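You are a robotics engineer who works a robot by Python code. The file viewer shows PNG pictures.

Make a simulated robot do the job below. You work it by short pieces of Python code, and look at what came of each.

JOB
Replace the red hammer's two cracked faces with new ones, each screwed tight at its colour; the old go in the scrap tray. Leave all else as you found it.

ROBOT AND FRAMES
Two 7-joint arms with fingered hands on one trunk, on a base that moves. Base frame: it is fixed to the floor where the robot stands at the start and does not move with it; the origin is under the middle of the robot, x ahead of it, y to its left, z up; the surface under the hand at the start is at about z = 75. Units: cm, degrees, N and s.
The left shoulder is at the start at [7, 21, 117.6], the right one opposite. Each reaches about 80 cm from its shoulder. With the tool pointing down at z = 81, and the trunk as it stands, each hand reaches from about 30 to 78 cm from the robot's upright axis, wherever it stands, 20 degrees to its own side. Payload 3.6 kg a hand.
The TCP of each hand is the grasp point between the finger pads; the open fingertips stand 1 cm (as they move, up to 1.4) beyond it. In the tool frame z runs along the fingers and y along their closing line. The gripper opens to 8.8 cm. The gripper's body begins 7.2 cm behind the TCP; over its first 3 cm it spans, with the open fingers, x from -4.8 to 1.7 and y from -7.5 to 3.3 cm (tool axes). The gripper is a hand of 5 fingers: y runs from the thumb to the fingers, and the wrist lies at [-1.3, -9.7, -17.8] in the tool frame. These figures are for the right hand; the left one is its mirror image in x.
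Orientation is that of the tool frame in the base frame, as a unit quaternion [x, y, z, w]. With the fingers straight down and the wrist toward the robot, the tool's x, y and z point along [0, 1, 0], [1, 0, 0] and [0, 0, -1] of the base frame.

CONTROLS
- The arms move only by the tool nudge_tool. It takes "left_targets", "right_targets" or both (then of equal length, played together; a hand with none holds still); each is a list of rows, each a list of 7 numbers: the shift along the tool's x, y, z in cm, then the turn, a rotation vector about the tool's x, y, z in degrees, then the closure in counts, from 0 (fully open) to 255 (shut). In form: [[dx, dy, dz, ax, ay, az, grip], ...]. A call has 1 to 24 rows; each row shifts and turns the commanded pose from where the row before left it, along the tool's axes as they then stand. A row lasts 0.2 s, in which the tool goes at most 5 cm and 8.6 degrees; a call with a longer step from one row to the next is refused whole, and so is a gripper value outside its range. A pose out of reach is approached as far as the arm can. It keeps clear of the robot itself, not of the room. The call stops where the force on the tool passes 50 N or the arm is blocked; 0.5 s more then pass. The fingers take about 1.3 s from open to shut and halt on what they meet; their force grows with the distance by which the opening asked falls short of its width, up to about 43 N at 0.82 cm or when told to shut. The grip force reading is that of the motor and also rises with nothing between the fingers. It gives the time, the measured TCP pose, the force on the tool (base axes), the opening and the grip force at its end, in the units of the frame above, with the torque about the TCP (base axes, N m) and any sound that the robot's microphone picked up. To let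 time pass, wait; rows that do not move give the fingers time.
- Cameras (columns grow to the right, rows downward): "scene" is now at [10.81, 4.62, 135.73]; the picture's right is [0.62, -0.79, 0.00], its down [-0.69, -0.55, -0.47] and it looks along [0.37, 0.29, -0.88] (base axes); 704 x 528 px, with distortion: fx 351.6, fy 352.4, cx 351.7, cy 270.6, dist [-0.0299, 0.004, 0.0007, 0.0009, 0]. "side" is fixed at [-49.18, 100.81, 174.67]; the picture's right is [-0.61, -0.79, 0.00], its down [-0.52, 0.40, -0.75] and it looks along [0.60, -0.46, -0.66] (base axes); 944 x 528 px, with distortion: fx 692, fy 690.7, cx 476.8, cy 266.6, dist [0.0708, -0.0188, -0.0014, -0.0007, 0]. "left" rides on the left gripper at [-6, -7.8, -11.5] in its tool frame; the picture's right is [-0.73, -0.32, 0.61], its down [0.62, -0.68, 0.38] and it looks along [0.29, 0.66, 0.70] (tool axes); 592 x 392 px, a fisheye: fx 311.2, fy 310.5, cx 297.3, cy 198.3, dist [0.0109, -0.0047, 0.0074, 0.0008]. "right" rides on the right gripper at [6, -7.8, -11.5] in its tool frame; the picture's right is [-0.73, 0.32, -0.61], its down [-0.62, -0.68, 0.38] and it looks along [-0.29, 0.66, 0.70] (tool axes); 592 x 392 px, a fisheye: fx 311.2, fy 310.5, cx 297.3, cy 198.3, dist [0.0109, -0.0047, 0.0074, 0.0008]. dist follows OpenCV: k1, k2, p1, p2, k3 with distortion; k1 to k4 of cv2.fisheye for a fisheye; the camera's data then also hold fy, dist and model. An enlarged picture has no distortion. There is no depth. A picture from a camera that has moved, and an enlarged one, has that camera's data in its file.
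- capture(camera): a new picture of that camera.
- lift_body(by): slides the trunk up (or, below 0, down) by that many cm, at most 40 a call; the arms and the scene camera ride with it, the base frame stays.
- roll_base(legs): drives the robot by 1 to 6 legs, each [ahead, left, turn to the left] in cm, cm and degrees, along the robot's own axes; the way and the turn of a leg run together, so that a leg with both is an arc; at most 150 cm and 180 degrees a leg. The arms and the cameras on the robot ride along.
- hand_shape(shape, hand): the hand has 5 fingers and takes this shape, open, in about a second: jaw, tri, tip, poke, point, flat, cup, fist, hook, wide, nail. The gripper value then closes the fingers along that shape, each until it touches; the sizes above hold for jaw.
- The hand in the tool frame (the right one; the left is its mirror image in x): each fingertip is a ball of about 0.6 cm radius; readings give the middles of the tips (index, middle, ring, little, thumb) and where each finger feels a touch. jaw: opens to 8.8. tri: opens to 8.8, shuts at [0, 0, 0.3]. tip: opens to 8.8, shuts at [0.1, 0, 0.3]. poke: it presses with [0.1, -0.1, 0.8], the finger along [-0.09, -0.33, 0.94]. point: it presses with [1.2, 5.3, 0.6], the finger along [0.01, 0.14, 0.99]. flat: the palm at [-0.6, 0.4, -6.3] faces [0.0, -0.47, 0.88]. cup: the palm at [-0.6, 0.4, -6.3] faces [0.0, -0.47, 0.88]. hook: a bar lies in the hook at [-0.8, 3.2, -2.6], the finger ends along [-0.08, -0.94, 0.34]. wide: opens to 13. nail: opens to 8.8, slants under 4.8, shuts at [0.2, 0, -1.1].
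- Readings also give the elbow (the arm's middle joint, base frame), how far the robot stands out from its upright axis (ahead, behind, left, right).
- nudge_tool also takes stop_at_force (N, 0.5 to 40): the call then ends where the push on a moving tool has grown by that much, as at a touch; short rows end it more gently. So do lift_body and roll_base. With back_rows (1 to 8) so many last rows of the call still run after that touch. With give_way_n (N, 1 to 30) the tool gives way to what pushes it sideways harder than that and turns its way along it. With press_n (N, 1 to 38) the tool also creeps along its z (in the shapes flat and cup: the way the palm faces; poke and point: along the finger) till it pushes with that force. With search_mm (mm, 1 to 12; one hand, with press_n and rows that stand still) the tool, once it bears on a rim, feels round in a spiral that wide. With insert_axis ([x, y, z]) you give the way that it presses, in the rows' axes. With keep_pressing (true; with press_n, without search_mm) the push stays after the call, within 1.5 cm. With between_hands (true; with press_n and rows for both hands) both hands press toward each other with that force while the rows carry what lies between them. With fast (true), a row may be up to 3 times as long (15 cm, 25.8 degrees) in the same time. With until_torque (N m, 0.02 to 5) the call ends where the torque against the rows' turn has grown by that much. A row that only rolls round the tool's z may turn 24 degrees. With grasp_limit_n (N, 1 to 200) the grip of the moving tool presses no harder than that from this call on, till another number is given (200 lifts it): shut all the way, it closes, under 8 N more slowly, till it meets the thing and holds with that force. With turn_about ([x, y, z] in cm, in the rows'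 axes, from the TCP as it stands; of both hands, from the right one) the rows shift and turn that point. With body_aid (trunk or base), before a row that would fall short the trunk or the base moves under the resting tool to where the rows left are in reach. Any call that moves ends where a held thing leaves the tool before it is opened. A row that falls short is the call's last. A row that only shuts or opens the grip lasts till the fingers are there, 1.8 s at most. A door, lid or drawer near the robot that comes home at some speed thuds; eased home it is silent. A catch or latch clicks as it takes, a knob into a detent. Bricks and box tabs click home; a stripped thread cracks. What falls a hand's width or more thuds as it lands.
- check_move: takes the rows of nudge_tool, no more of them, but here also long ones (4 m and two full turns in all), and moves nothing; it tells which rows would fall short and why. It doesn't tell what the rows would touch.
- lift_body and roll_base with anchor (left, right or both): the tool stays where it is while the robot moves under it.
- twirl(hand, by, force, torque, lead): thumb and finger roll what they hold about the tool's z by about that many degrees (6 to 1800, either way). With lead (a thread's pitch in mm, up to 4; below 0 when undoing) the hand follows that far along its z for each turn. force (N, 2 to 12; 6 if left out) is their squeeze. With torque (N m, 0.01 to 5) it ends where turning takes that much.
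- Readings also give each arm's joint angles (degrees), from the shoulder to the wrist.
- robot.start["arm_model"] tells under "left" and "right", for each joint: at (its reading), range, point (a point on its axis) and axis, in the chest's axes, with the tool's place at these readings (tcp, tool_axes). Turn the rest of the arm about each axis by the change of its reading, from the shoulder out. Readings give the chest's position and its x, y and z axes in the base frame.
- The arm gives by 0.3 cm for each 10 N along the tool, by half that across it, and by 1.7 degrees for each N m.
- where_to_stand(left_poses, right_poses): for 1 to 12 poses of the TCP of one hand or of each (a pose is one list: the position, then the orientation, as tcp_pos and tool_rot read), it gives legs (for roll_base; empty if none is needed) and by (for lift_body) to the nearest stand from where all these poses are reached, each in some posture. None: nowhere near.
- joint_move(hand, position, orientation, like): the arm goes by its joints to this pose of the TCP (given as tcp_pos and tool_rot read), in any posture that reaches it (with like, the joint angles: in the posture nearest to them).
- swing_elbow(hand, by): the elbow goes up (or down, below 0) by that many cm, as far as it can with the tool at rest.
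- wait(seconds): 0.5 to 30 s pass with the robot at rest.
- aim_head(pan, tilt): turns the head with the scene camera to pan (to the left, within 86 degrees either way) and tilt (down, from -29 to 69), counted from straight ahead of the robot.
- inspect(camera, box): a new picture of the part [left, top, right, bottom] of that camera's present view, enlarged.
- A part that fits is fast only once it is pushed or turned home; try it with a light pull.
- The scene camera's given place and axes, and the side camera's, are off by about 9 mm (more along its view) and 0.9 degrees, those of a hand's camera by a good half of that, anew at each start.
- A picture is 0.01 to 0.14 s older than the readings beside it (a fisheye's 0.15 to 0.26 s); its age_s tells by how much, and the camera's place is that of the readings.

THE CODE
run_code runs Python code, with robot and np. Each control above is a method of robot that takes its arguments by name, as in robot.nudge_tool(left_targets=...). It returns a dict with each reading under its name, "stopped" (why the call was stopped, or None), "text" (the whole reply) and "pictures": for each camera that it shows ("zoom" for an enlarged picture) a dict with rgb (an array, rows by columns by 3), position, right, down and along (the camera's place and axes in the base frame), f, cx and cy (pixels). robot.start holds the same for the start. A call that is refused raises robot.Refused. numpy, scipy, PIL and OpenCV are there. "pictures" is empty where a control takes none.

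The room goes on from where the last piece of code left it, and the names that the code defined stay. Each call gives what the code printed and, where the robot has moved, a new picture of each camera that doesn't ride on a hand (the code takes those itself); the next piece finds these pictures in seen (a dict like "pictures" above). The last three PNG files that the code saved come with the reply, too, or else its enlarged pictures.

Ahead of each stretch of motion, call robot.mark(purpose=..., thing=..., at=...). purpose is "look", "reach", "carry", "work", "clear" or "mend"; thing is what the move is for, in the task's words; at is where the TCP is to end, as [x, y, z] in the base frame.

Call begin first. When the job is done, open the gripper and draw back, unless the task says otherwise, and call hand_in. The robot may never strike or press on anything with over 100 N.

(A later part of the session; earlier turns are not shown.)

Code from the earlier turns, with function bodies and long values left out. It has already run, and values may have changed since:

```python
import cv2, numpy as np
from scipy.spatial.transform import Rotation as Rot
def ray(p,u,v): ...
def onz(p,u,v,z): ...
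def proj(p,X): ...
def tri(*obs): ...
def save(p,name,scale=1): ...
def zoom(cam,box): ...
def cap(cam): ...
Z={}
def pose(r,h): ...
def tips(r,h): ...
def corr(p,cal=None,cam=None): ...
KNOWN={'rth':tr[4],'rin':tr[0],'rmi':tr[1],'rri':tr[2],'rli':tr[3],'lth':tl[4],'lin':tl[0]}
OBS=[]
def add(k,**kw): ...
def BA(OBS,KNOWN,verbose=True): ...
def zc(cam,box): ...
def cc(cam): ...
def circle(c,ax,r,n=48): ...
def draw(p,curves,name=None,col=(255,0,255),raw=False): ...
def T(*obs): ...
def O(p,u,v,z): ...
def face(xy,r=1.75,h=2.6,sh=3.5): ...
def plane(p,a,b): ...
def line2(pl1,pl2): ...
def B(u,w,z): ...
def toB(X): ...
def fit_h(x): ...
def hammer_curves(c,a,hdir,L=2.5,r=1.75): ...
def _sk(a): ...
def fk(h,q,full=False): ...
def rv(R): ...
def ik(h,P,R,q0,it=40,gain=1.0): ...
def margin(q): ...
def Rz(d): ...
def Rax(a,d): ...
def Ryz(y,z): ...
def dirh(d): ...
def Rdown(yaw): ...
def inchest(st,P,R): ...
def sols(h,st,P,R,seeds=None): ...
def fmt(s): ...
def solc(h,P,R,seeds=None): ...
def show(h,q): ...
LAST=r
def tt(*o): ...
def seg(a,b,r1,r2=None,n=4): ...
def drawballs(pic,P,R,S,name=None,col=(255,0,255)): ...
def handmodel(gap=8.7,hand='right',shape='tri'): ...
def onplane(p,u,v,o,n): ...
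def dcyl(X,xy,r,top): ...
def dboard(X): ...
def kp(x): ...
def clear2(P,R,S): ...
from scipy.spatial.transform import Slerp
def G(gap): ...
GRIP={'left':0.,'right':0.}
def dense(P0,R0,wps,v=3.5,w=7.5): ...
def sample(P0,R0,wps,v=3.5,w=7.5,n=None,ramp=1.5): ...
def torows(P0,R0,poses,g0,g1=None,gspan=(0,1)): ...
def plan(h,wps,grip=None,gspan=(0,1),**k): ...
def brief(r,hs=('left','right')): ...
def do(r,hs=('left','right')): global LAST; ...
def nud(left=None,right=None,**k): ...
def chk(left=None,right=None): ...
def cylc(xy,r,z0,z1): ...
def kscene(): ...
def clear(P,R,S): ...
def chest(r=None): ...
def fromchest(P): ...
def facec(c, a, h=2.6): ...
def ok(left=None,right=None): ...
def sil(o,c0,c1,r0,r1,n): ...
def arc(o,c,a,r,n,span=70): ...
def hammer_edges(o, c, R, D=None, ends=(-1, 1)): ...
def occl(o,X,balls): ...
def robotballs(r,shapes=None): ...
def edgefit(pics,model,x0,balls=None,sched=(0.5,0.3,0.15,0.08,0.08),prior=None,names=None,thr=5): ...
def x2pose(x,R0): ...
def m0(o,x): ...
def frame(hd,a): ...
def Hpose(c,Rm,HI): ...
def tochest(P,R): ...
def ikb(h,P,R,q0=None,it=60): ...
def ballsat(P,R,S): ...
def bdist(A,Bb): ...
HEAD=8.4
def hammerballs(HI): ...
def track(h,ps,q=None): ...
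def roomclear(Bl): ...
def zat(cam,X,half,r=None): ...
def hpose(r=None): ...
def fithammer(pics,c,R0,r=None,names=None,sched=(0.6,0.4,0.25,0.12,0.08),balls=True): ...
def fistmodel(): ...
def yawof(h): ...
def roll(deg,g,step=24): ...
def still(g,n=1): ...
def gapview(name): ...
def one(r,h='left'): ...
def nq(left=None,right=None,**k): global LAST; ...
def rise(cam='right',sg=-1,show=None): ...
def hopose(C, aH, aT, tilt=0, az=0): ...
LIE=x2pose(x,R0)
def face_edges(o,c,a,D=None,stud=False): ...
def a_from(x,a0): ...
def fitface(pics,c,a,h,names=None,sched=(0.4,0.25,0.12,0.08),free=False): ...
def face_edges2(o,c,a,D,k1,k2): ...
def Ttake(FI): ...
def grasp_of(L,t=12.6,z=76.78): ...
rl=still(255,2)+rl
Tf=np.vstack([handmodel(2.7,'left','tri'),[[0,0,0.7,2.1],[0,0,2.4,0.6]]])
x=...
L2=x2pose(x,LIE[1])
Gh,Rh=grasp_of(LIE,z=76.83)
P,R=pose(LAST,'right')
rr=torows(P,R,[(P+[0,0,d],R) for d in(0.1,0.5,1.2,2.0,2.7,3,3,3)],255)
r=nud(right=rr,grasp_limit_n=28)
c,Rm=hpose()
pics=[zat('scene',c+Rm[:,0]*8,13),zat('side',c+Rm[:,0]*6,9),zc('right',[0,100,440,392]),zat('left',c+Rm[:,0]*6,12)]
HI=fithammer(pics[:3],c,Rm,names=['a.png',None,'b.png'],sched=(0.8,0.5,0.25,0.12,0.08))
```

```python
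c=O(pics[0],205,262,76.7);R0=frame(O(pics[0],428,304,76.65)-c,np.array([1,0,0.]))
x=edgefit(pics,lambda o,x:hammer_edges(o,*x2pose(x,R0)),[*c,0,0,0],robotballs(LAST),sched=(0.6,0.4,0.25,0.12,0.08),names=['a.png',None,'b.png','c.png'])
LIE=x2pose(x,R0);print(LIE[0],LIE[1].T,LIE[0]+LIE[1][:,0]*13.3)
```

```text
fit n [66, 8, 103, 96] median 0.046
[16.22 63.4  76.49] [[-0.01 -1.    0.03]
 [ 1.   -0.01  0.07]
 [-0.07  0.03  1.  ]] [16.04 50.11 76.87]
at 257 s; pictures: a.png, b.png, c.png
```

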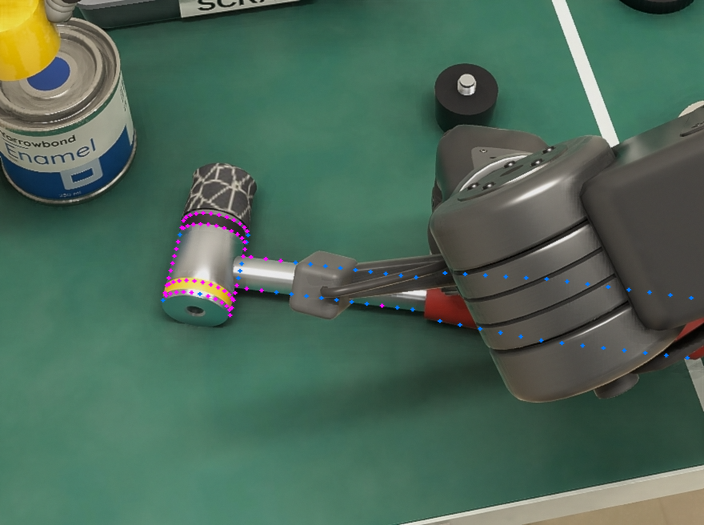

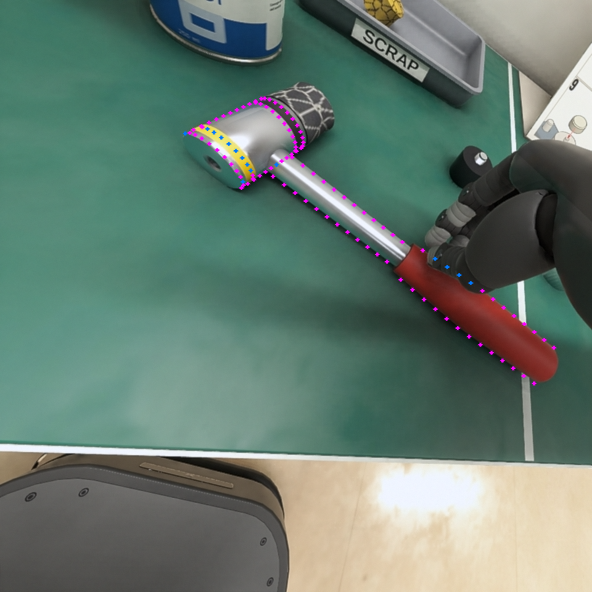

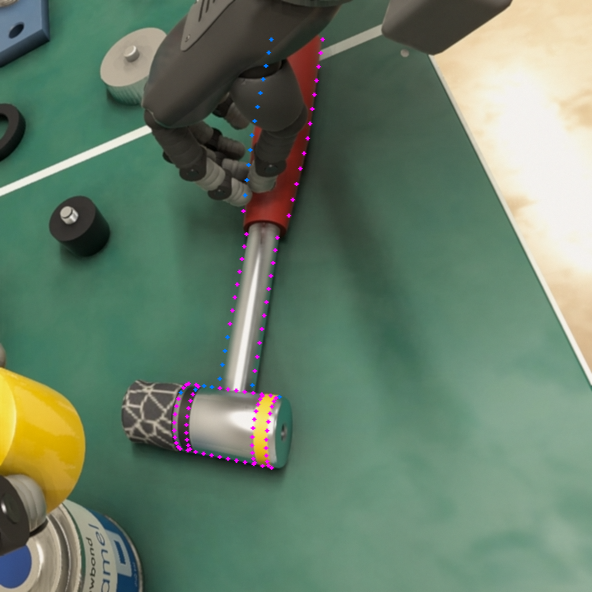

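```python
LIE=(np.array([16.1,63.4,76.7]),frame(np.array([-0.01,-1,0]),np.array([1,0,0.])))
Gh,Rh=grasp_of(LIE,t=13.3,z=76.08)
robot.mark(purpose='mend',thing='red hammer',at=list(map(float,Gh)))
o=still(G(4.5));GRIP['right']=G(4.5)
rr,psr=plan('right',[(Gh+[0,0,1.6],Rh),(Gh,Rh)],n=5)
if ok(right=o+rr):
    r=nud(right=o+rr);print(Gh,tips(r,'right'))
    r=nud(right=still(255),grasp_limit_n=25);print(r['right_fingertips'])
    r=do(robot.wait(seconds=1.0),['right']);print(r['right_fingertips'])
    save(zc('right',[0,60,440,392]),'a.png');save(zat('left',Gh+[0,7,0],11),'b.png')
```

```text
t 259.2 stopped: None
  right [16.15, 50.02, 75.99] F [0.0, 0.0, -0.6] T [0.01, -0.02, 0.01] gap 4.46 gf 0.0 q [80.5, 23.3, -127.0, 108.5, -156.1, 67.2, -52.5] el [9.2, 23.58, 111.44]
   > left_touch: [[-0.45, 1.23, 0.3], [0.61, 1.18, 0.38], -, -, [-0.02, -1.8, 0.32]]
   > right_touch: [-, [-1.32, 2.75, 0.97], -, -, -]
   > right joints allow a turn about the tool's z of: [360.0, -10.0]
   > robot x, y, heading: [-30.27, 49.03, 8.5]
[16.07 50.1  76.08] [[18.92 50.45 75.62]
 [19.02 49.16 75.69]
 [18.98 47.72 75.69]
 [19.25 46.26 76.73]
 [13.23 50.11 75.64]]
t 262.0 stopped: None
  right [16.18, 50.01, 75.97] F [0.6, 1.4, 0.4] T [-0.06, 0.0, 0.01] gap 0.65 gf 25.1 q [80.5, 23.4, -127.1, 108.6, -156.1, 67.2, -52.5] el [9.2, 23.58, 111.44]
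   > left_mean force: [0.11, 0.0, -0.21]
   > left_touch: [[-0.59, 1.16, 0.3], [0.51, 1.25, 0.42], -, -, [0.04, -1.83, 0.33]]
   > right_mean force: [0.58, 0.31, 0.7]
   > right_touch: [[0.67, 1.44, -2.08], -, -, [-4.19, 1.87, -3.78], [0.07, -0.91, -2.31]]
   > right joints allow a turn about the tool's z of: [360.0, -10.0]
   > robot x, y, heading: [-30.27, 49.03, 8.5]
[[0.56, 0.34, 0.23], [-0.84, 0.4, 0.05], [-2.32, 0.35, -0.2], [-3.5, 1.3, -1.0], [-0.01, 0.03, -0.2]]
t 263.0 stopped: None
  right [16.19, 50.01, 75.97] F [-0.7, -0.7, -0.4] T [-0.02, -0.01, 0.0] gap 0.54 gf 25.2 q [80.5, 23.4, -127.1, 108.6, -156.2, 67.2, -52.5] el [9.2, 23.58, 111.44]
   > left_mean force: [0.06, 0.12, -0.57]
   > left_touch: [[-0.5, 1.17, 0.34], [0.55, 1.14, 0.4], -, -, [-0.03, -1.76, 0.3]]
   > right_mean force: [0.06, 0.39, -0.4]
   > right_touch: [[0.7, 1.27, -2.11], -, -, [-4.28, 1.87, -3.8], [0.08, -0.96, -2.31]]
   > robot x, y, heading: [-30.27, 49.02, 8.5]
[[0.56, 0.34, 0.23], [-0.88, 0.29, 0.11], [-2.22, 0.22, -0.21], [-3.55, 1.22, -1.07], [0.05, -0.03, -0.06]]
at 263 s; pictures: scene, side, a.png, b.png
```

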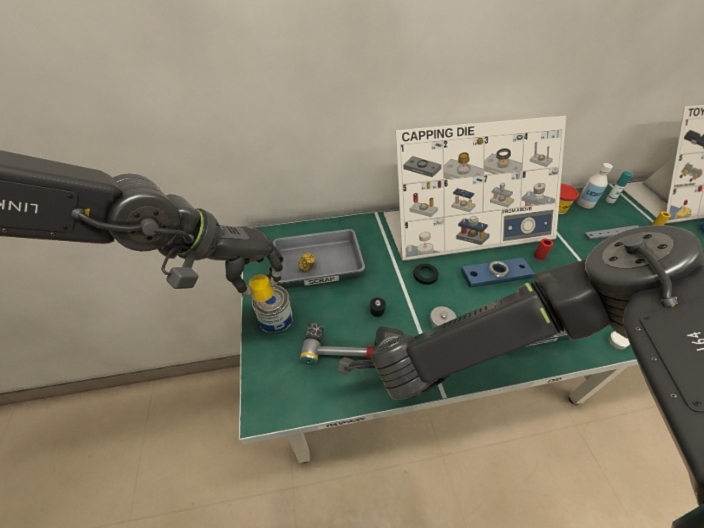

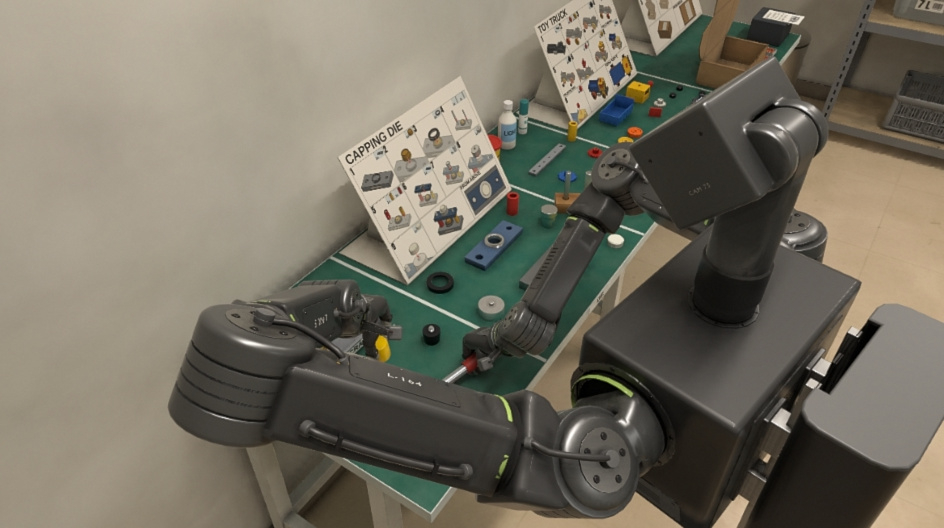

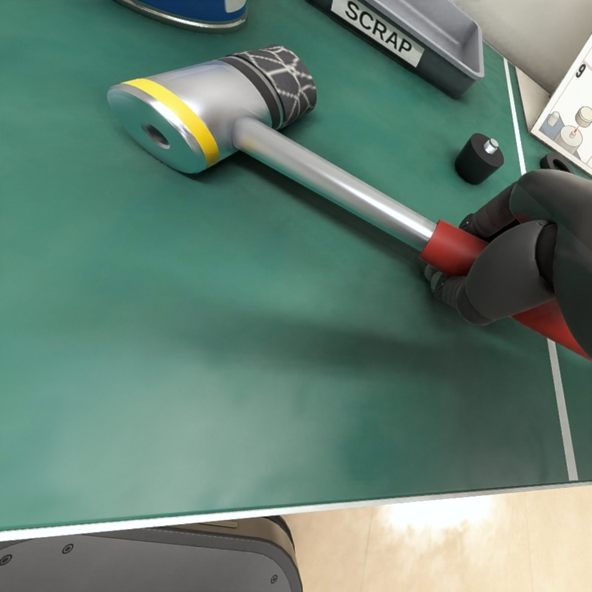

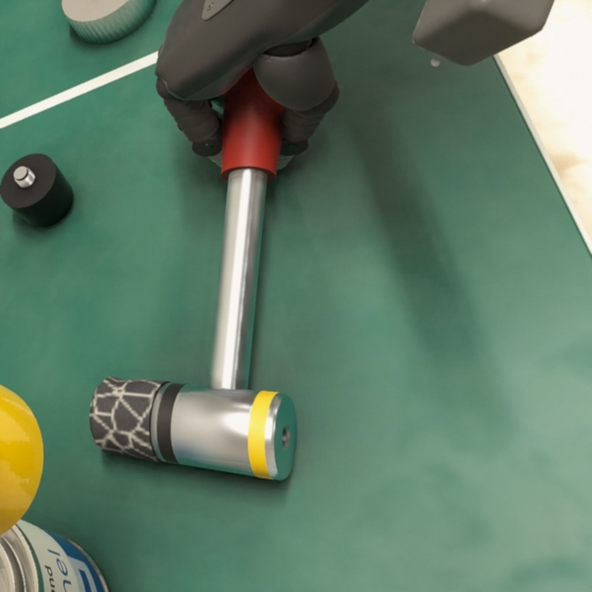

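```python
P,R=pose(LAST,'right')
robot.mark(purpose='carry',thing='red hammer',at=list(map(float,P+[0,0,4])))
rr=still(255)+torows(P,R,[(P+[0,0,d],R) for d in(0.3,1,2,3,3.7,4,4,4,4)],255)
r=nud(right=rr,grasp_limit_n=200);print(r['right_fingertips'])
pics=[zat('scene',P+[0,4,5],13),zat('side',P+[0,4,5],9),zc('right',[0,30,440,392]),zat('left',P+[0,8,4],12)]
save(pics[0],'a.png');save(pics[2],'b.png');save(pics[3],'c.png')
```

```text
t 266.1 stopped: None
  right [16.13, 49.92, 80.05] F [1.2, 0.0, -5.1] T [-0.17, 0.03, -0.02] gap 0.22 gf 42.7 q [85.5, 25.2, -125.1, 114.0, -151.3, 69.7, -54.8] el [9.54, 22.52, 113.86]
   > left_mean force: [-0.07, -0.09, -0.35]
   > left_touch: [[-0.47, 1.19, 0.32], [0.58, 1.22, 0.35], -, -, [0.01, -1.78, 0.28]]
   > right_mean force: [-0.04, 0.04, -4.43]
   > right_touch: [[0.76, 1.35, -2.4], -, -, [-4.11, 1.3, -5.17], [0.31, -0.74, -2.48]]
   > right joints allow a turn about the tool's z of: [360.0, -100.0]
   > robot x, y, heading: [-30.27, 49.03, 8.5]
[[0.61, 0.28, 0.36], [-0.69, -0.03, -0.08], [-2.21, -0.24, -0.34], [-3.54, 0.47, -1.15], [0.23, 0.15, -0.21]]
at 266 s; pictures: scene, side, a.png, b.png, c.png
```

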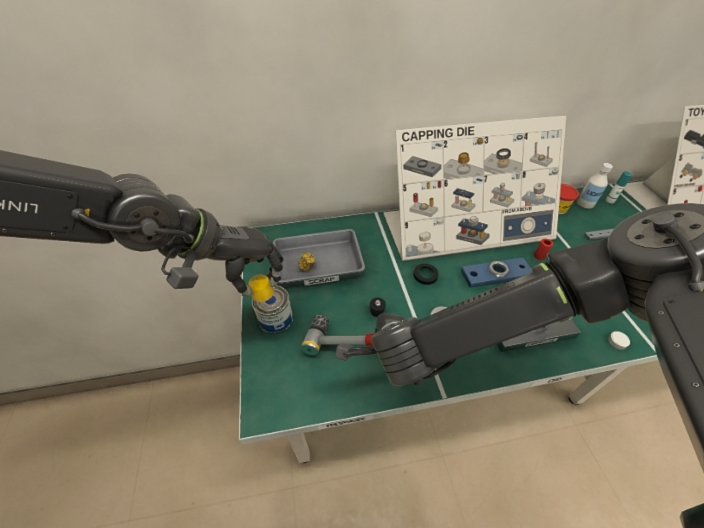

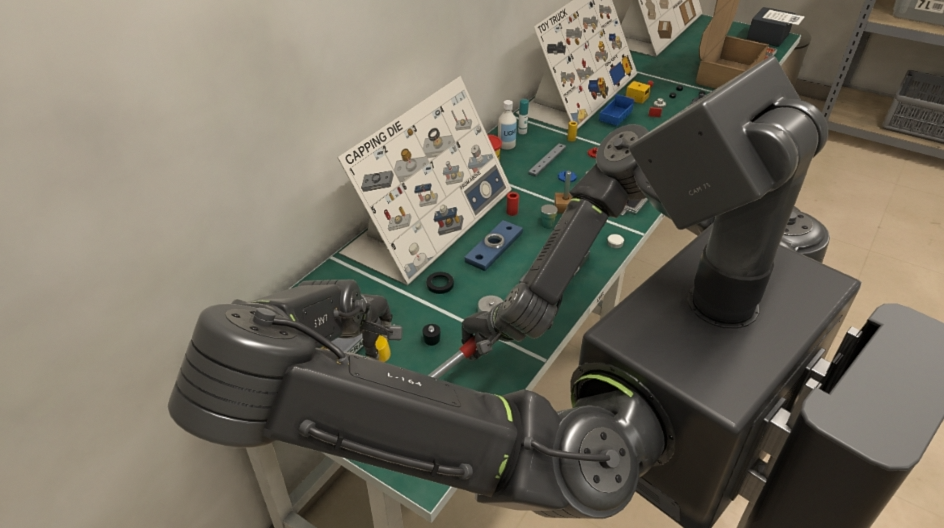

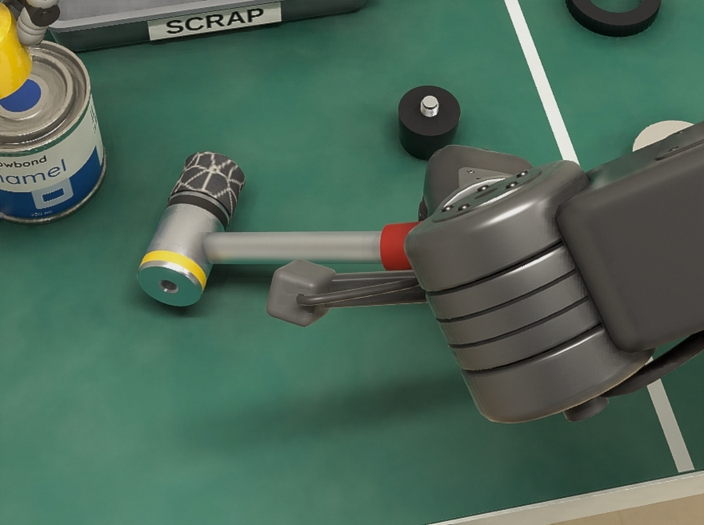

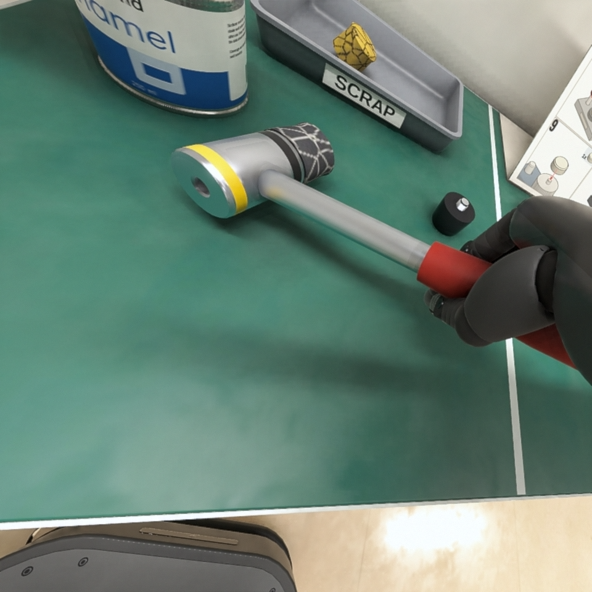

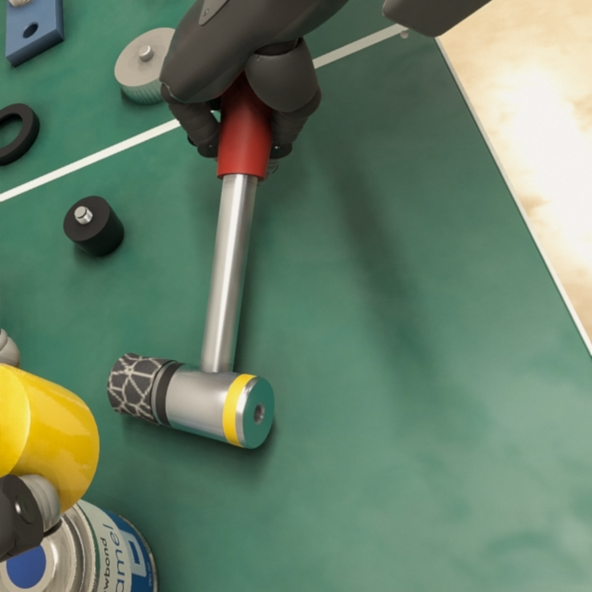

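```python
ho=T((pics[0],170,286),(pics[2],200,186),(pics[3],259,413));gs=T((pics[0],384,247),(pics[2],427,263),(pics[3],240,176));br=T((pics[0],200,212),(pics[2],283,155),(pics[3],170,392));print(ho,gs,br)
a=br[0]-ho[0];a/=np.linalg.norm(a);c=ho[0]+a*2.45;R0=frame(gs[0]-c,a)
HI=fithammer(pics,c,R0,names=['a.png',None,'b.png','c.png'],sched=(0.6,0.4,0.25,0.12,0.08))
Hs=fistmodel();HB=np.vstack([Hs,hammerballs(HI)])
for phi in(-160,-175,-190,-205):
    W=B(21,16,80.1);Rm=frame(dirh(HEAD+phi),np.array([0,0,-1.]));P,R=Hpose(W,Rm,HI)
    q,e=ikb('right',P,R,[55,30,-95,85,-60,30,-70]);print(phi,toB(P),show('right',q),round(e,2),roomclear(ballsat(P,R,Hs)))
```

```text
(array([15.13, 63.19, 78.29]), [0.04, 0.12, 0.15]) (array([16.39, 52.52, 82.4 ]), [0.18, 0.24, 0.07]) (array([19.74, 62.62, 78.23]), [0.09, 0.3, 0.22])
fit n [70, 8, 80, 94] median 0.034
head [17.56 62.91 78.07] axis [ 0.99 -0.12 -0.03] handle [-0.1  -0.92  0.39]
in hand [12.74  1.3   3.29] axis [-0.12  0.99  0.01] handle [-0.87 -0.1  -0.48]
-160 [19.95  2.82 79.96] [   71    41  -126   112   -24   -10  -105] m 21 el    30   -40   -10 0.0 [ 1.04 19.44 17.68 26.93]
-175 [16.57  3.54 79.96] [   57    38  -113   116   -10   -32  -117] m 28 el    28   -38   -15 0.0 [ 1.04 17.37 19.21 26.2 ]
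-190 [13.5   5.11 79.96] [   49    28  -106   115   -12   -52  -112] m 29 el    28   -33   -19 0.0 [ 0.88 14.93 20.34 24.67]
-205 [10.94  7.43 79.96] [   39    17   -97   107   -14   -67  -112] m 14 el    26   -28   -24 0.0 [ 0.88 12.18 20.8  22.45]
at 266 s; pictures: a.png, b.png, c.png
```

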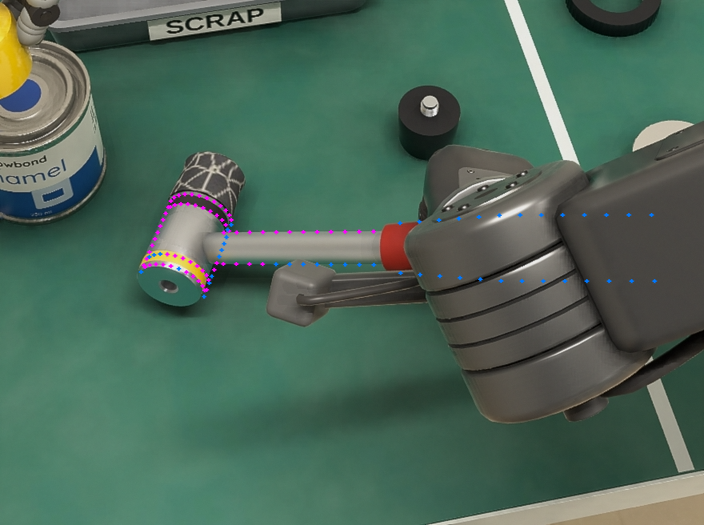

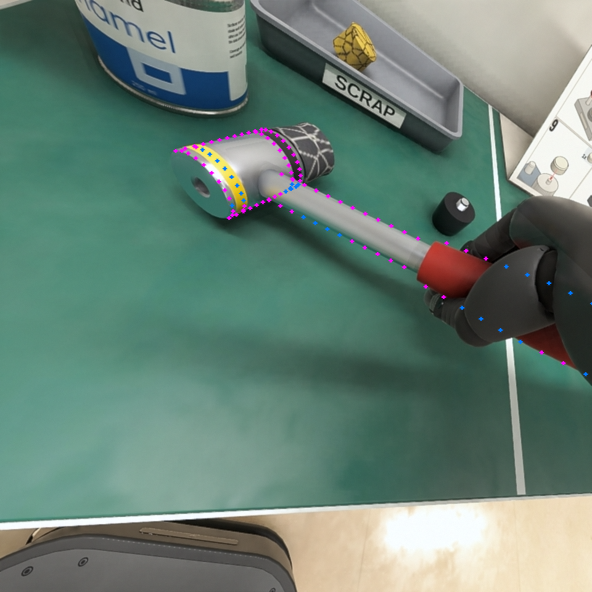

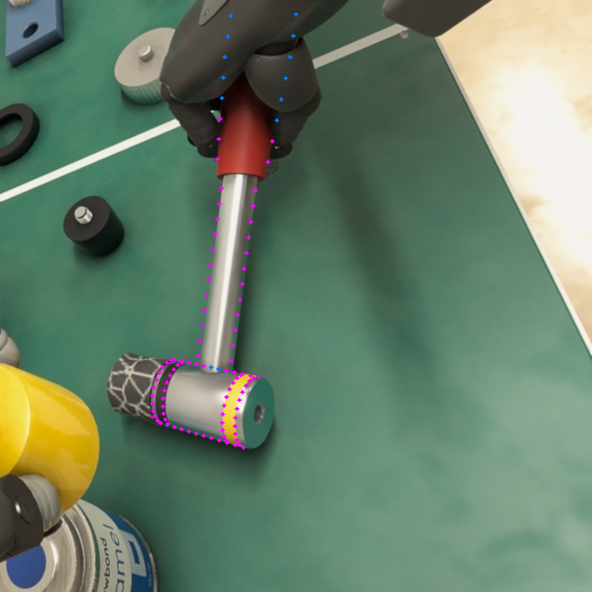

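```python
def Hpath(Pw,Rw,lift,n=None,zmid=88):
    P,R=pose(LAST,'right');sl=Slerp([0,1],Rot.from_matrix([R,Rw]))
    return plan('right',[(P+[0,0,lift],sl(0.08).as_matrix()),((P+Pw)/2*[1,1,0]+[0,0,zmid],sl(0.55).as_matrix()),(Pw+[0,0,2.2],Rw)],w=7,ramp=2.5,n=n)
for phi in(-125,-135,-145,-155):
    W=B(20,16,80.1);Rm=frame(dirh(HEAD+phi),np.array([0,0,-1.]));Pw,Rw=Hpose(W,Rm,HI)
    rr,psr=Hpath(Pw,Rw,3,zmid=86);tk=track('right',psr)
    print(phi,len(rr),toB(Pw),show('right',tk[-1][0]),round(max(e for q,e in tk),2),np.min([roomclear(ballsat(*a,HB)) for a in psr],0),ok(right=rr))
```

```text
-125 17 [26.69  4.6  79.96] [   58    45   -92    88   -53    54  -104] m 27 el    27   -41   -13 0.0 [1.3  4.83 7.74 9.85] True
-135 17 [24.61  3.61 79.96] [   53    49   -90    99   -62    41   -90] m 40 el    25   -42   -13 0.0 [1.3  4.83 7.7  9.78] True
-145 18 [22.39  3.   79.96] [   51    50   -91   107   -76    29   -71] m 37 el    24   -43   -14 0.0 [1.3  4.83 7.66 9.69] True
-155 19 [20.1   2.78 79.96] [   48    49   -92   114  -109    21   -34] m 30 el    23   -43   -15 0.0 [1.3  4.83 7.6  9.59] True
at 266 s; pictures: scene, side
```

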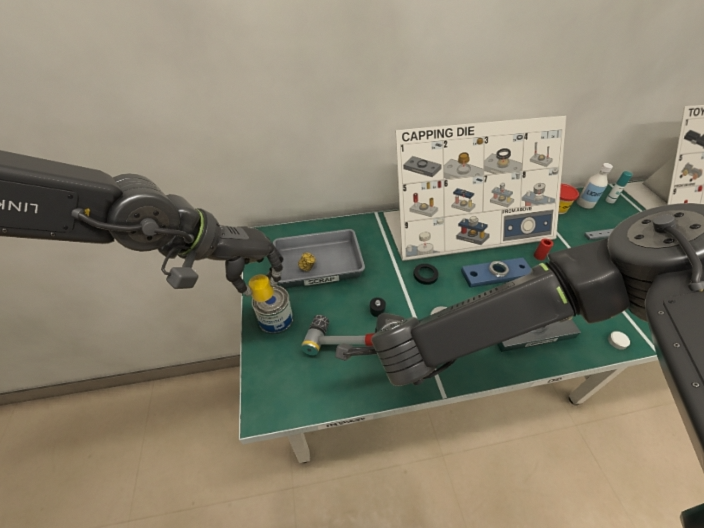

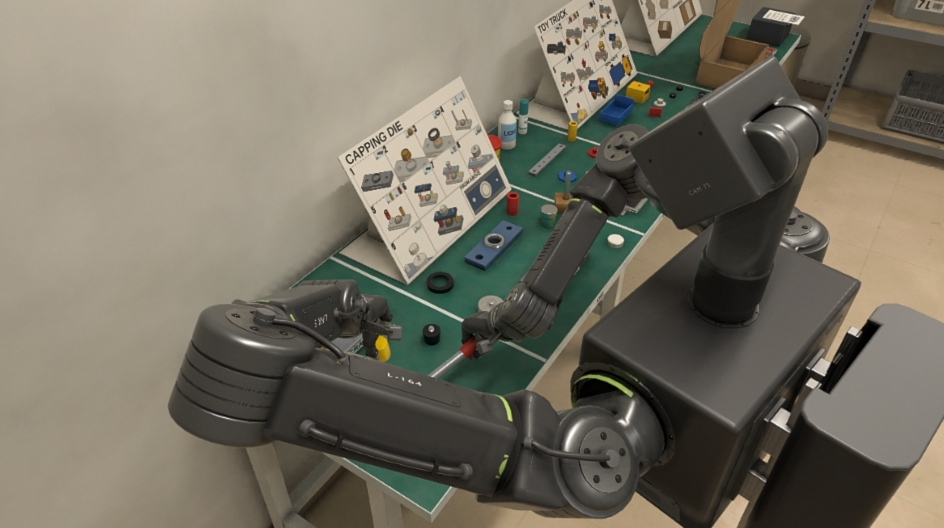

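```python
phi=-132;W=B(20,16,80.1);Rm=frame(dirh(HEAD+phi),np.array([0,0,-1.]));Pw,Rw=Hpose(W,Rm,HI)
rr,psr=Hpath(Pw,Rw,3,zmid=86)
if ok(right=rr):
    robot.mark(purpose='carry',thing='red hammer',at=list(map(float,Pw)))
    nud(right=rr+still(255))
RT=Rdown(HEAD-20);PT_=W+[0,0,13]
qT,e=ikb('left',PT_,RT,[75,33,-97,105,45,-55,60]);print(show('left',qT),e)
q0=np.array(LAST['left_joint angles']);c,Rc=chest();HBw=ballsat(*pose(LAST,'right'),HB)
for t in np.linspace(0,1,9):
    p,r_=fk('left',q0+(qT-q0)*t);p=c+Rc@p;r_=Rc@r_;b=ballsat(p,r_,Tf)
    print(p,r_[:,2],round(bdist(b,HBw),1),roomclear(b))
c,Rm=hpose()
pics=[zat('scene',c+Rm[:,0]*5,11),zat('side',c+Rm[:,0]*4,9),zc('right',[0,30,440,392]),zat('left',c+Rm[:,0]*4,10)]
HI=fithammer(pics,c,Rm,names=['a.png',None,'b.png','c.png'],sched=(0.8,0.5,0.25,0.12,0.08))
```

```text
t 270.4 stopped: None
  right [9.47, 50.23, 82.3] F [0.5, 0.4, -4.8] T [0.02, 0.2, 0.0] gap 0.05 gf 42.8 q [61.1, 48.2, -99.5, 96.8, -51.7, 41.0, -98.7] el [2.37, 11.5, 106.14]
   > left_touch: [[-0.38, 1.22, 0.37], [0.49, 1.23, 0.43], -, -, [0.07, -1.85, 0.29]]
   > right_touch: [[0.89, 1.34, -2.64], -, -, -, [0.32, -0.71, -2.71]]
   > right joints allow a turn about the tool's z of: [60.0, -60.0]
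   > robot x, y, heading: [-30.27, 49.03, 8.5]
[   96    30  -109   113    50   -60    77] m 21 el    35    34     2 2.0116800053149086e-14
[15.12 68.84 97.07] [-0.01 -0.04 -1.  ] 10.4 [19.07 13.21 24.82 21.77]
[16.66 63.65 98.81] [ 0.07 -0.23 -0.97] 8.5 [20.87 15.78 22.62 23.23]
[ 18.73  59.88 100.68] [ 0.16 -0.36 -0.92] 9.4 [22.88 18.62 21.87 24.27]
[ 21.06  57.64 102.05] [ 0.26 -0.42 -0.87] 11.1 [24.35 20.68 21.95 24.6 ]
[ 23.21  56.77 102.37] [ 0.34 -0.42 -0.84] 12.0 [24.68 21.35 21.77 24.01]
[ 24.6   56.93 101.36] [ 0.38 -0.35 -0.86] 11.4 [23.66 20.41 20.62 22.46]
[24.65 57.63 99.1 ] [ 0.33 -0.24 -0.91] 9.3 [21.31 18.09 18.47 20.23]
[22.95 58.38 96.09] [ 0.21 -0.12 -0.97] 5.7 [18.16 15.1  16.07 18.41]
[19.38 58.85 93.1 ] [-0. -0. -1.] 1.7 [15.1  12.88 14.98 18.36]
fit n [85, 23, 70, 95] median 0.033
head [19.61 58.73 81.04] axis [-0.14  0.01 -0.99] handle [-0.59 -0.81  0.07]
in hand [12.7   2.73  2.8 ] axis [-0.23  0.97  0.08] handle [-0.88 -0.17 -0.44]
at 270 s; pictures: scene, side, a.png, b.png, c.png
```

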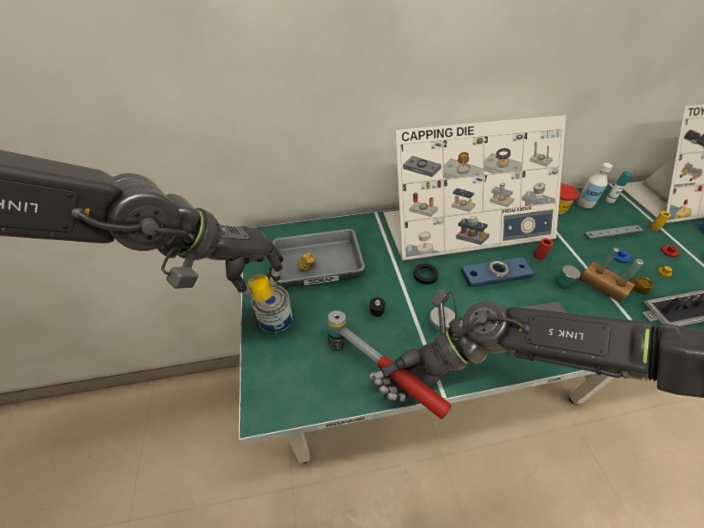

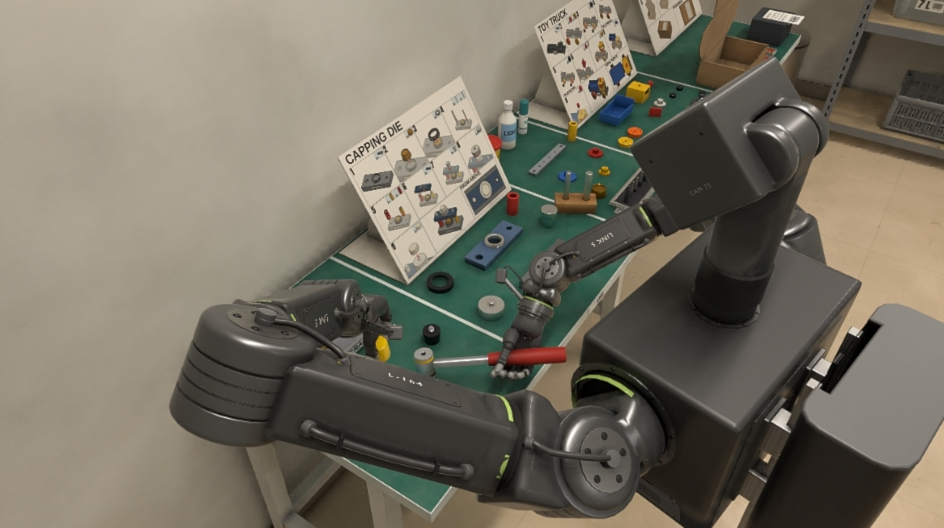

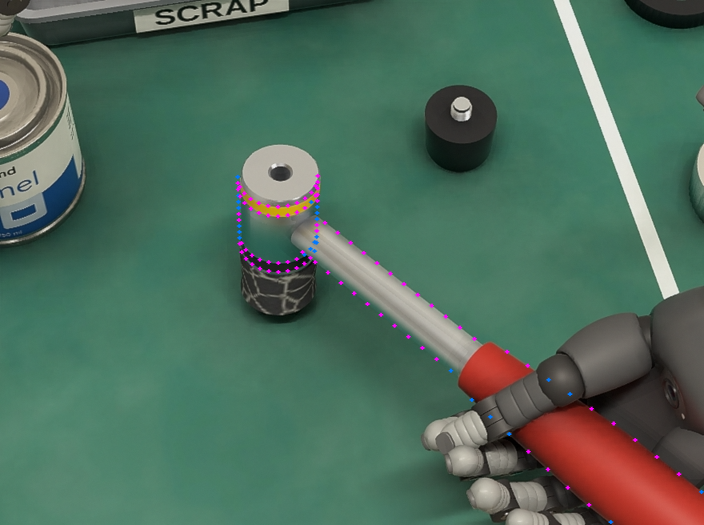

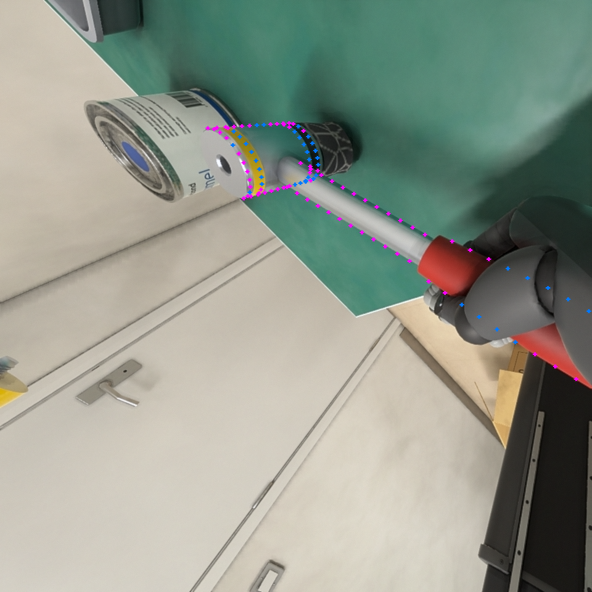

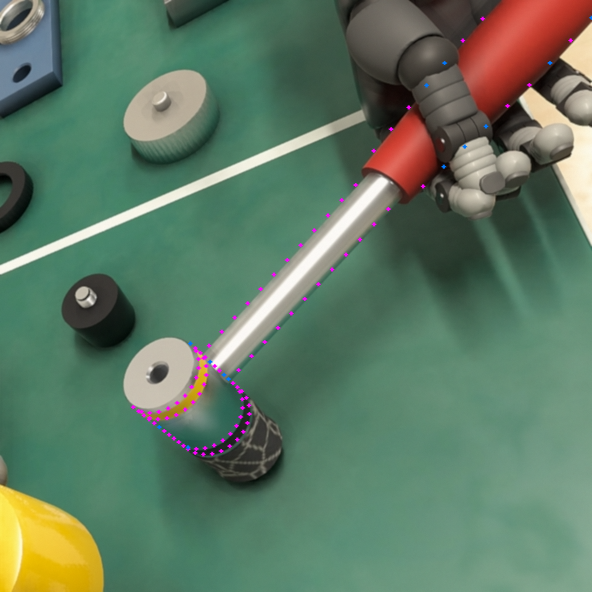

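```python
Z['c20'],Z['s20'],Z['r20'],Z['l20']=pics
add('c20',h20=(280,172.5),pk=(460,103));add('l20',h20=(157,372),pk=(82,293),knob=(160,97),u1=(21,73));add('r20',h20=(223,164),can=(135,157))
add('hole_c',h1=(356,258),pk=(633,98));add('hole_s',h1=(477,253),pk=(492,11))
OBS[:]=[o for o in OBS if not(o[0]['cam']=='left' and o[1] in('lth','lin','ltl','lbr'))]
PT=BA(OBS,KNOWN)
HI=fithammer(pics,*hpose(),sched=(0.25,0.12,0.08))
c,Rm=hpose();P,R=pose(LAST,'right');hd=Rm[:,0]
def upright(c,Rm,P,R,zc=80.25,t=13.3,sg=-1):
    hd=Rm[:,0];side=np.cross(hd,[0,0,1]);side/=np.linalg.norm(side)
    rollang=np.degrees(np.arcsin(Rm[:,1]@side))
    Rr=Rax(hd,rollang)
    if abs((Rr@Rm[:,1])@side)>abs(Rm[:,1]@side): Rr=Rr.T
    g=c+hd*t;P2=g+Rr@(P-g);P2[2]+=zc-g[2];return P2,Rr@R,rollang
P2,R2,ang=upright(c,Rm,P,R);print(P,P2,ang,roomclear(ballsat(P2,R2,Hs)))
rr=torows(P,R,sample(P,R,[(P2+[0,0,1.0],R2),(P2,R2)],n=6,v=0.5,w=3),255)
if ok(right=rr):
    robot.mark(purpose='carry',thing='red hammer',at=list(map(float,P2)))
    nud(right=rr+still(255,2))
    robot.mark(purpose='carry',thing='new yellow face',at=list(map(float,W+[0,0,6])))
    PT_=W+[0,0,12.5];qT,e=ikb('left',PT_,RT,[75,33,-97,105,45,-55,60])
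    qT,e=ik('left',*tochest(PT_,RT),[80,34,-92,112,45,-62,62],gain=0);print(show('left',qT),e)
    do(robot.joint_move(hand='left',position=list(map(float,PT_)),orientation=list(map(float,Rot.from_matrix(RT).as_quat())),like=list(map(float,qT))))
    c,Rm=hpose();c[2]=80.25;Rm=frame(Rm[:,0]*[1,1,0],np.array([0,0,-1.]))
    pics=[zat('scene',c+[0,0,5],9),zat('side',c+[0,0,5],9),zat('right',c+[0,0,5],9),zat('left',c+[0,0,3],7)]
    HI=fithammer(pics,c,Rm,names=['a.png','b.png','c.png',None],sched=(0.8,0.5,0.25,0.12,0.08))
```

```text
rms 0.8437728895539764 [('right', 'rth', np.float64(2.4)), ('scene', 'ltl', np.float64(2.0)), ('left', 'u1', np.float64(2.0)), ('left', 'can', np.float64(2.0)), ('left', 'pk', np.float64(2.0))]
{'scene': array([ 0.64,  0.02, -1.05, -0.17,  0.12,  0.36]), 'side': array([ 0.34,  0.07, -0.63, -0.31,  0.07, -0.1 ]), 'left': array([-0.11, -0.03, -0.22,  0.05,  0.57, -0.13]), 'right': array([ 0.19,  0.6 , -0.06, -0.24, -0.48, -0.46])}
fit n [89, 23, 92, 97] median 0.024
head [19.61 58.67 80.93] axis [-0.14  0.01 -0.99] handle [-0.59 -0.81  0.08]
in hand [12.66  2.83  2.76] axis [-0.24  0.97  0.08] handle [-0.88 -0.18 -0.44]
[ 9.47 50.23 82.3 ] [ 9.43 50.22 80.2 ] 6.9499470822890475 [ 1.28 21.42 13.17 23.29]
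t 272.2 stopped: None
  right [9.3, 50.12, 80.16] F [0.1, -0.9, -0.1] T [0.23, -0.07, 0.04] gap 0.08 gf 43.2 q [62.9, 47.4, -103.4, 98.2, -60.2, 35.9, -95.0] el [2.49, 11.94, 106.51]
   > left_mean force: [-0.04, -0.13, -0.46]
   > left_touch: [[-0.45, 1.21, 0.36], [0.58, 1.2, 0.54], -, -, [0.0, -1.81, 0.34]]
   > right_mean force: [-1.3, -0.82, -1.84]
   > right_touch: [[0.87, 1.28, -2.59], -, -, [-3.99, 1.0, -5.16], [0.3, -0.8, -2.69]]
   > right joints allow a turn about the tool's z of: [60.0, -60.0]
   > robot x, y, heading: [-30.27, 49.02, 8.5]
[   80    33   -92   112    45   -69    68] m 12 el    34    35    -5 2.4868995751603507e-14
Traceback (most recent call last):
  File "code91", line 23, in <module>
    do(robot.joint_move(hand='left',position=list(map(float,PT_)),orientation=list(map(float,Rot.from_matrix(RT).as_quat())),like=list(map(float,qT))))
       ~~~~~~~~~~~~~~~~^^^^^^^^^^^^^^^^^^^^^^^^^^^^^^^^^^^^^^^^^^^^^^^^^^^^^^^^^^^^^^^^^^^^^^^^^^^^^^^^^^^^^^^^^^^^^^^^^^^^^^^^^^^^^^^^^^^^^^^^^^^^^^^
Refused: it found no way there; nothing moved
at 272 s; pictures: scene, side
```

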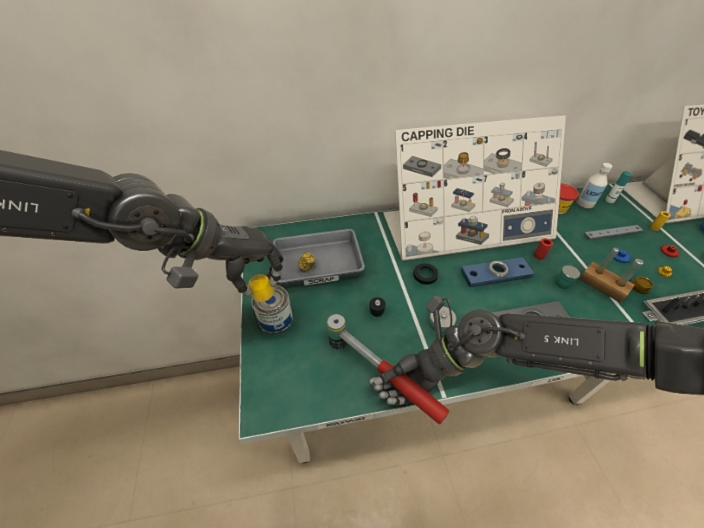

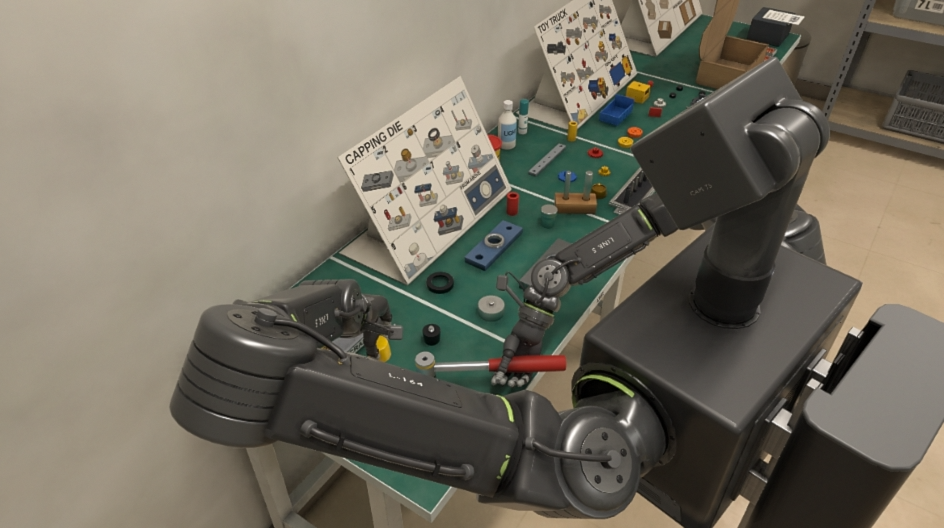

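```python
robot.mark(purpose='carry',thing='new yellow face',at=list(map(float,W+[0,0,6])))
print(LAST['left_joint angles'])
for yaw,dz,seed in[(-35,13,[90,34,-102,112,50,-56,55]),(-50,13,[88,36,-98,110,60,-52,35]),(-50,16,[92,36,-100,110,62,-52,35])]:
    RT=Rdown(HEAD+yaw);PT_=W+[0,0,dz];qT,e=ik('left',*tochest(PT_,RT),seed,gain=0);print(show('left',qT),e)
    try:
        do(robot.joint_move(hand='left',position=list(map(float,PT_)),orientation=list(map(float,Rot.from_matrix(RT).as_quat())),like=list(map(float,qT))));break
    except robot.Refused as ex: print('refused',ex)
```

```text
[129.1, 42.2, -147.0, 116.2, -65.6, 16.0, 173.3]
[   89    35  -101   111    55   -54    54] m 27 el    34    36    -1 3.62742331401871e-14
refused it found no way there; nothing moved
[   86    37   -98   108    67   -47    29] m 34 el    33    37    -2 3.7133931414897734e-14
refused it found no way there; nothing moved
[   91    37   -99   109    71   -48    29] m 33 el    33    37     0 2.9417348844303596e-14
refused it found no way there; nothing moved
at 272 s; pictures: scene, side
```

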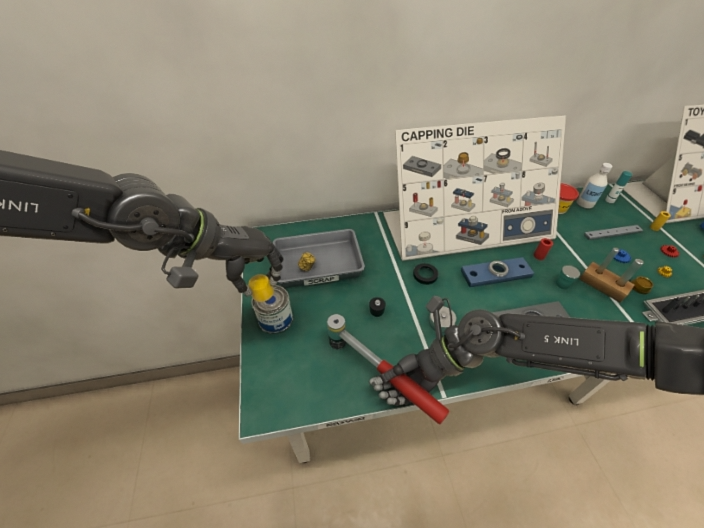

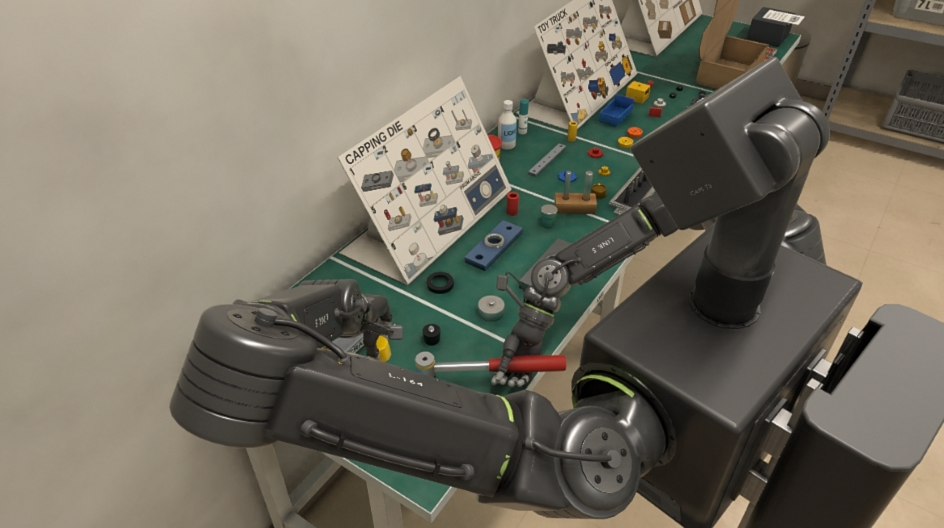

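```python
RT=Rdown(HEAD-35);PT_=W+[0,0,13];qT,e=ik('left',*tochest(PT_,RT),[90,34,-102,112,50,-56,55],gain=0)
def jointpath(h,q1,ts):
    q0=np.array(LAST[h+'_joint angles']);c,Rc=chest();out=[]
    P0,R0=pose(LAST,h);p0,r0=fk(h,q0);dp=P0-(c+Rc@p0)
    for t in ts:
        p,r_=fk(h,q0+(q1-q0)*t);out.append((c+Rc@p+dp,Rc@r_))
    return out
ps=jointpath('left',qT,[0.02,0.06,0.11,0.16,0.2,0.22])
rl=torows(*pose(LAST,'left'),ps,255);print(np.array(rl))
print(robot.check_move(left_targets=rl)['text'])
```

```text
[[ -0.5    0.81  -0.19  -1.66  -0.71   0.84 255.  ]
 [ -0.88   1.62  -0.37  -3.48  -1.16   1.23 255.  ]
 [ -0.87   1.99  -0.42  -4.34  -1.06   1.   255.  ]
 [ -0.62   1.93  -0.34  -4.22  -0.62   0.41 255.  ]
 [ -0.33   1.47  -0.19  -3.22  -0.18  -0.07 255.  ]
 [ -0.11   0.71  -0.06  -1.54   0.01  -0.16 255.  ]]
every row is in reach
left fingertips at the last pose, as now bent (base frame): [[18.8, 59.3, 100.3], [19.9, 60.1, 100.2], [18.8, 64.3, 104.8], [19.5, 65.1, 105.1], [16.9, 62.3, 99.0]]
at 272 s; pictures: scene, side
```

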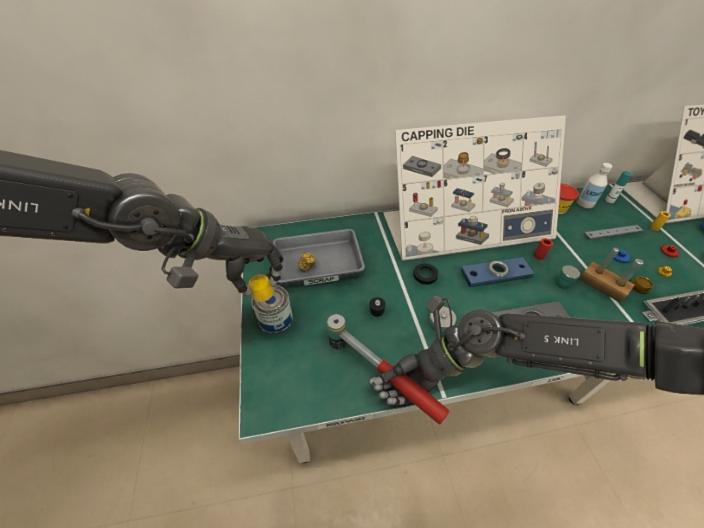

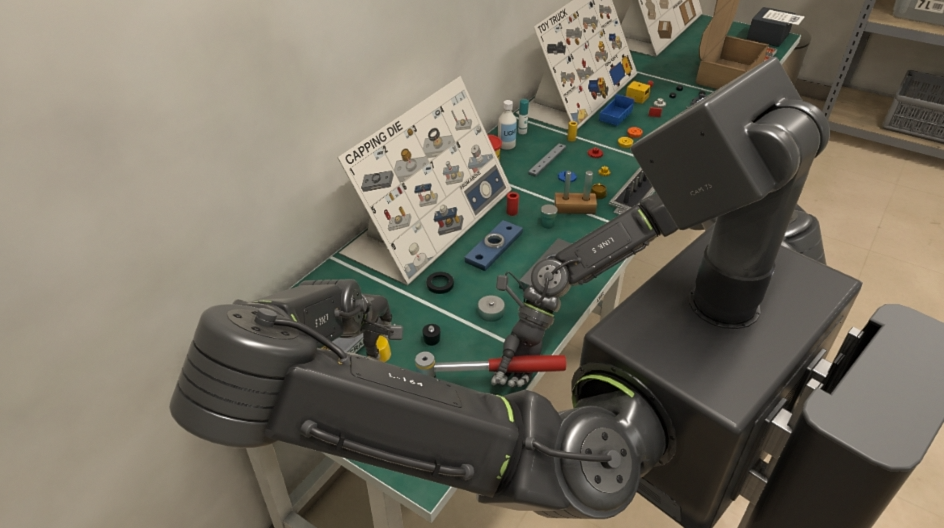

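```python
robot.mark(purpose='carry',thing='new yellow face',at=list(map(float,W+[0,0,6])))
nud(left=rl)
try:
    do(robot.joint_move(hand='left',position=list(map(float,PT_)),orientation=list(map(float,Rot.from_matrix(RT).as_quat())),like=list(map(float,qT))))
except robot.Refused as ex: print('refused',ex)
```

```text
t 274.1 stopped: None
  left [18.34, 60.95, 99.9] F [-0.3, -0.3, -1.2] T [0.04, 0.01, 0.01] gap 2.33 gf 12.1 q [119.4, 41.2, -135.9, 114.9, -55.9, 1.4, 163.2] el [-6.96, 92.58, 128.05]
   > left_touch: [[-0.54, 1.17, 0.44], [0.62, 1.16, 0.41], -, -, [-0.02, -1.92, 0.34]]
   > right_touch: [[0.88, 1.34, -2.53], -, -, [-3.98, 1.09, -5.24], [0.24, -0.8, -2.7]]
   > left joints allow a turn about the tool's z of: [360.0, -10.0]
   > robot x, y, heading: [-30.27, 49.03, 8.5]
refused it found no way there; nothing moved
at 274 s; pictures: scene, side
```

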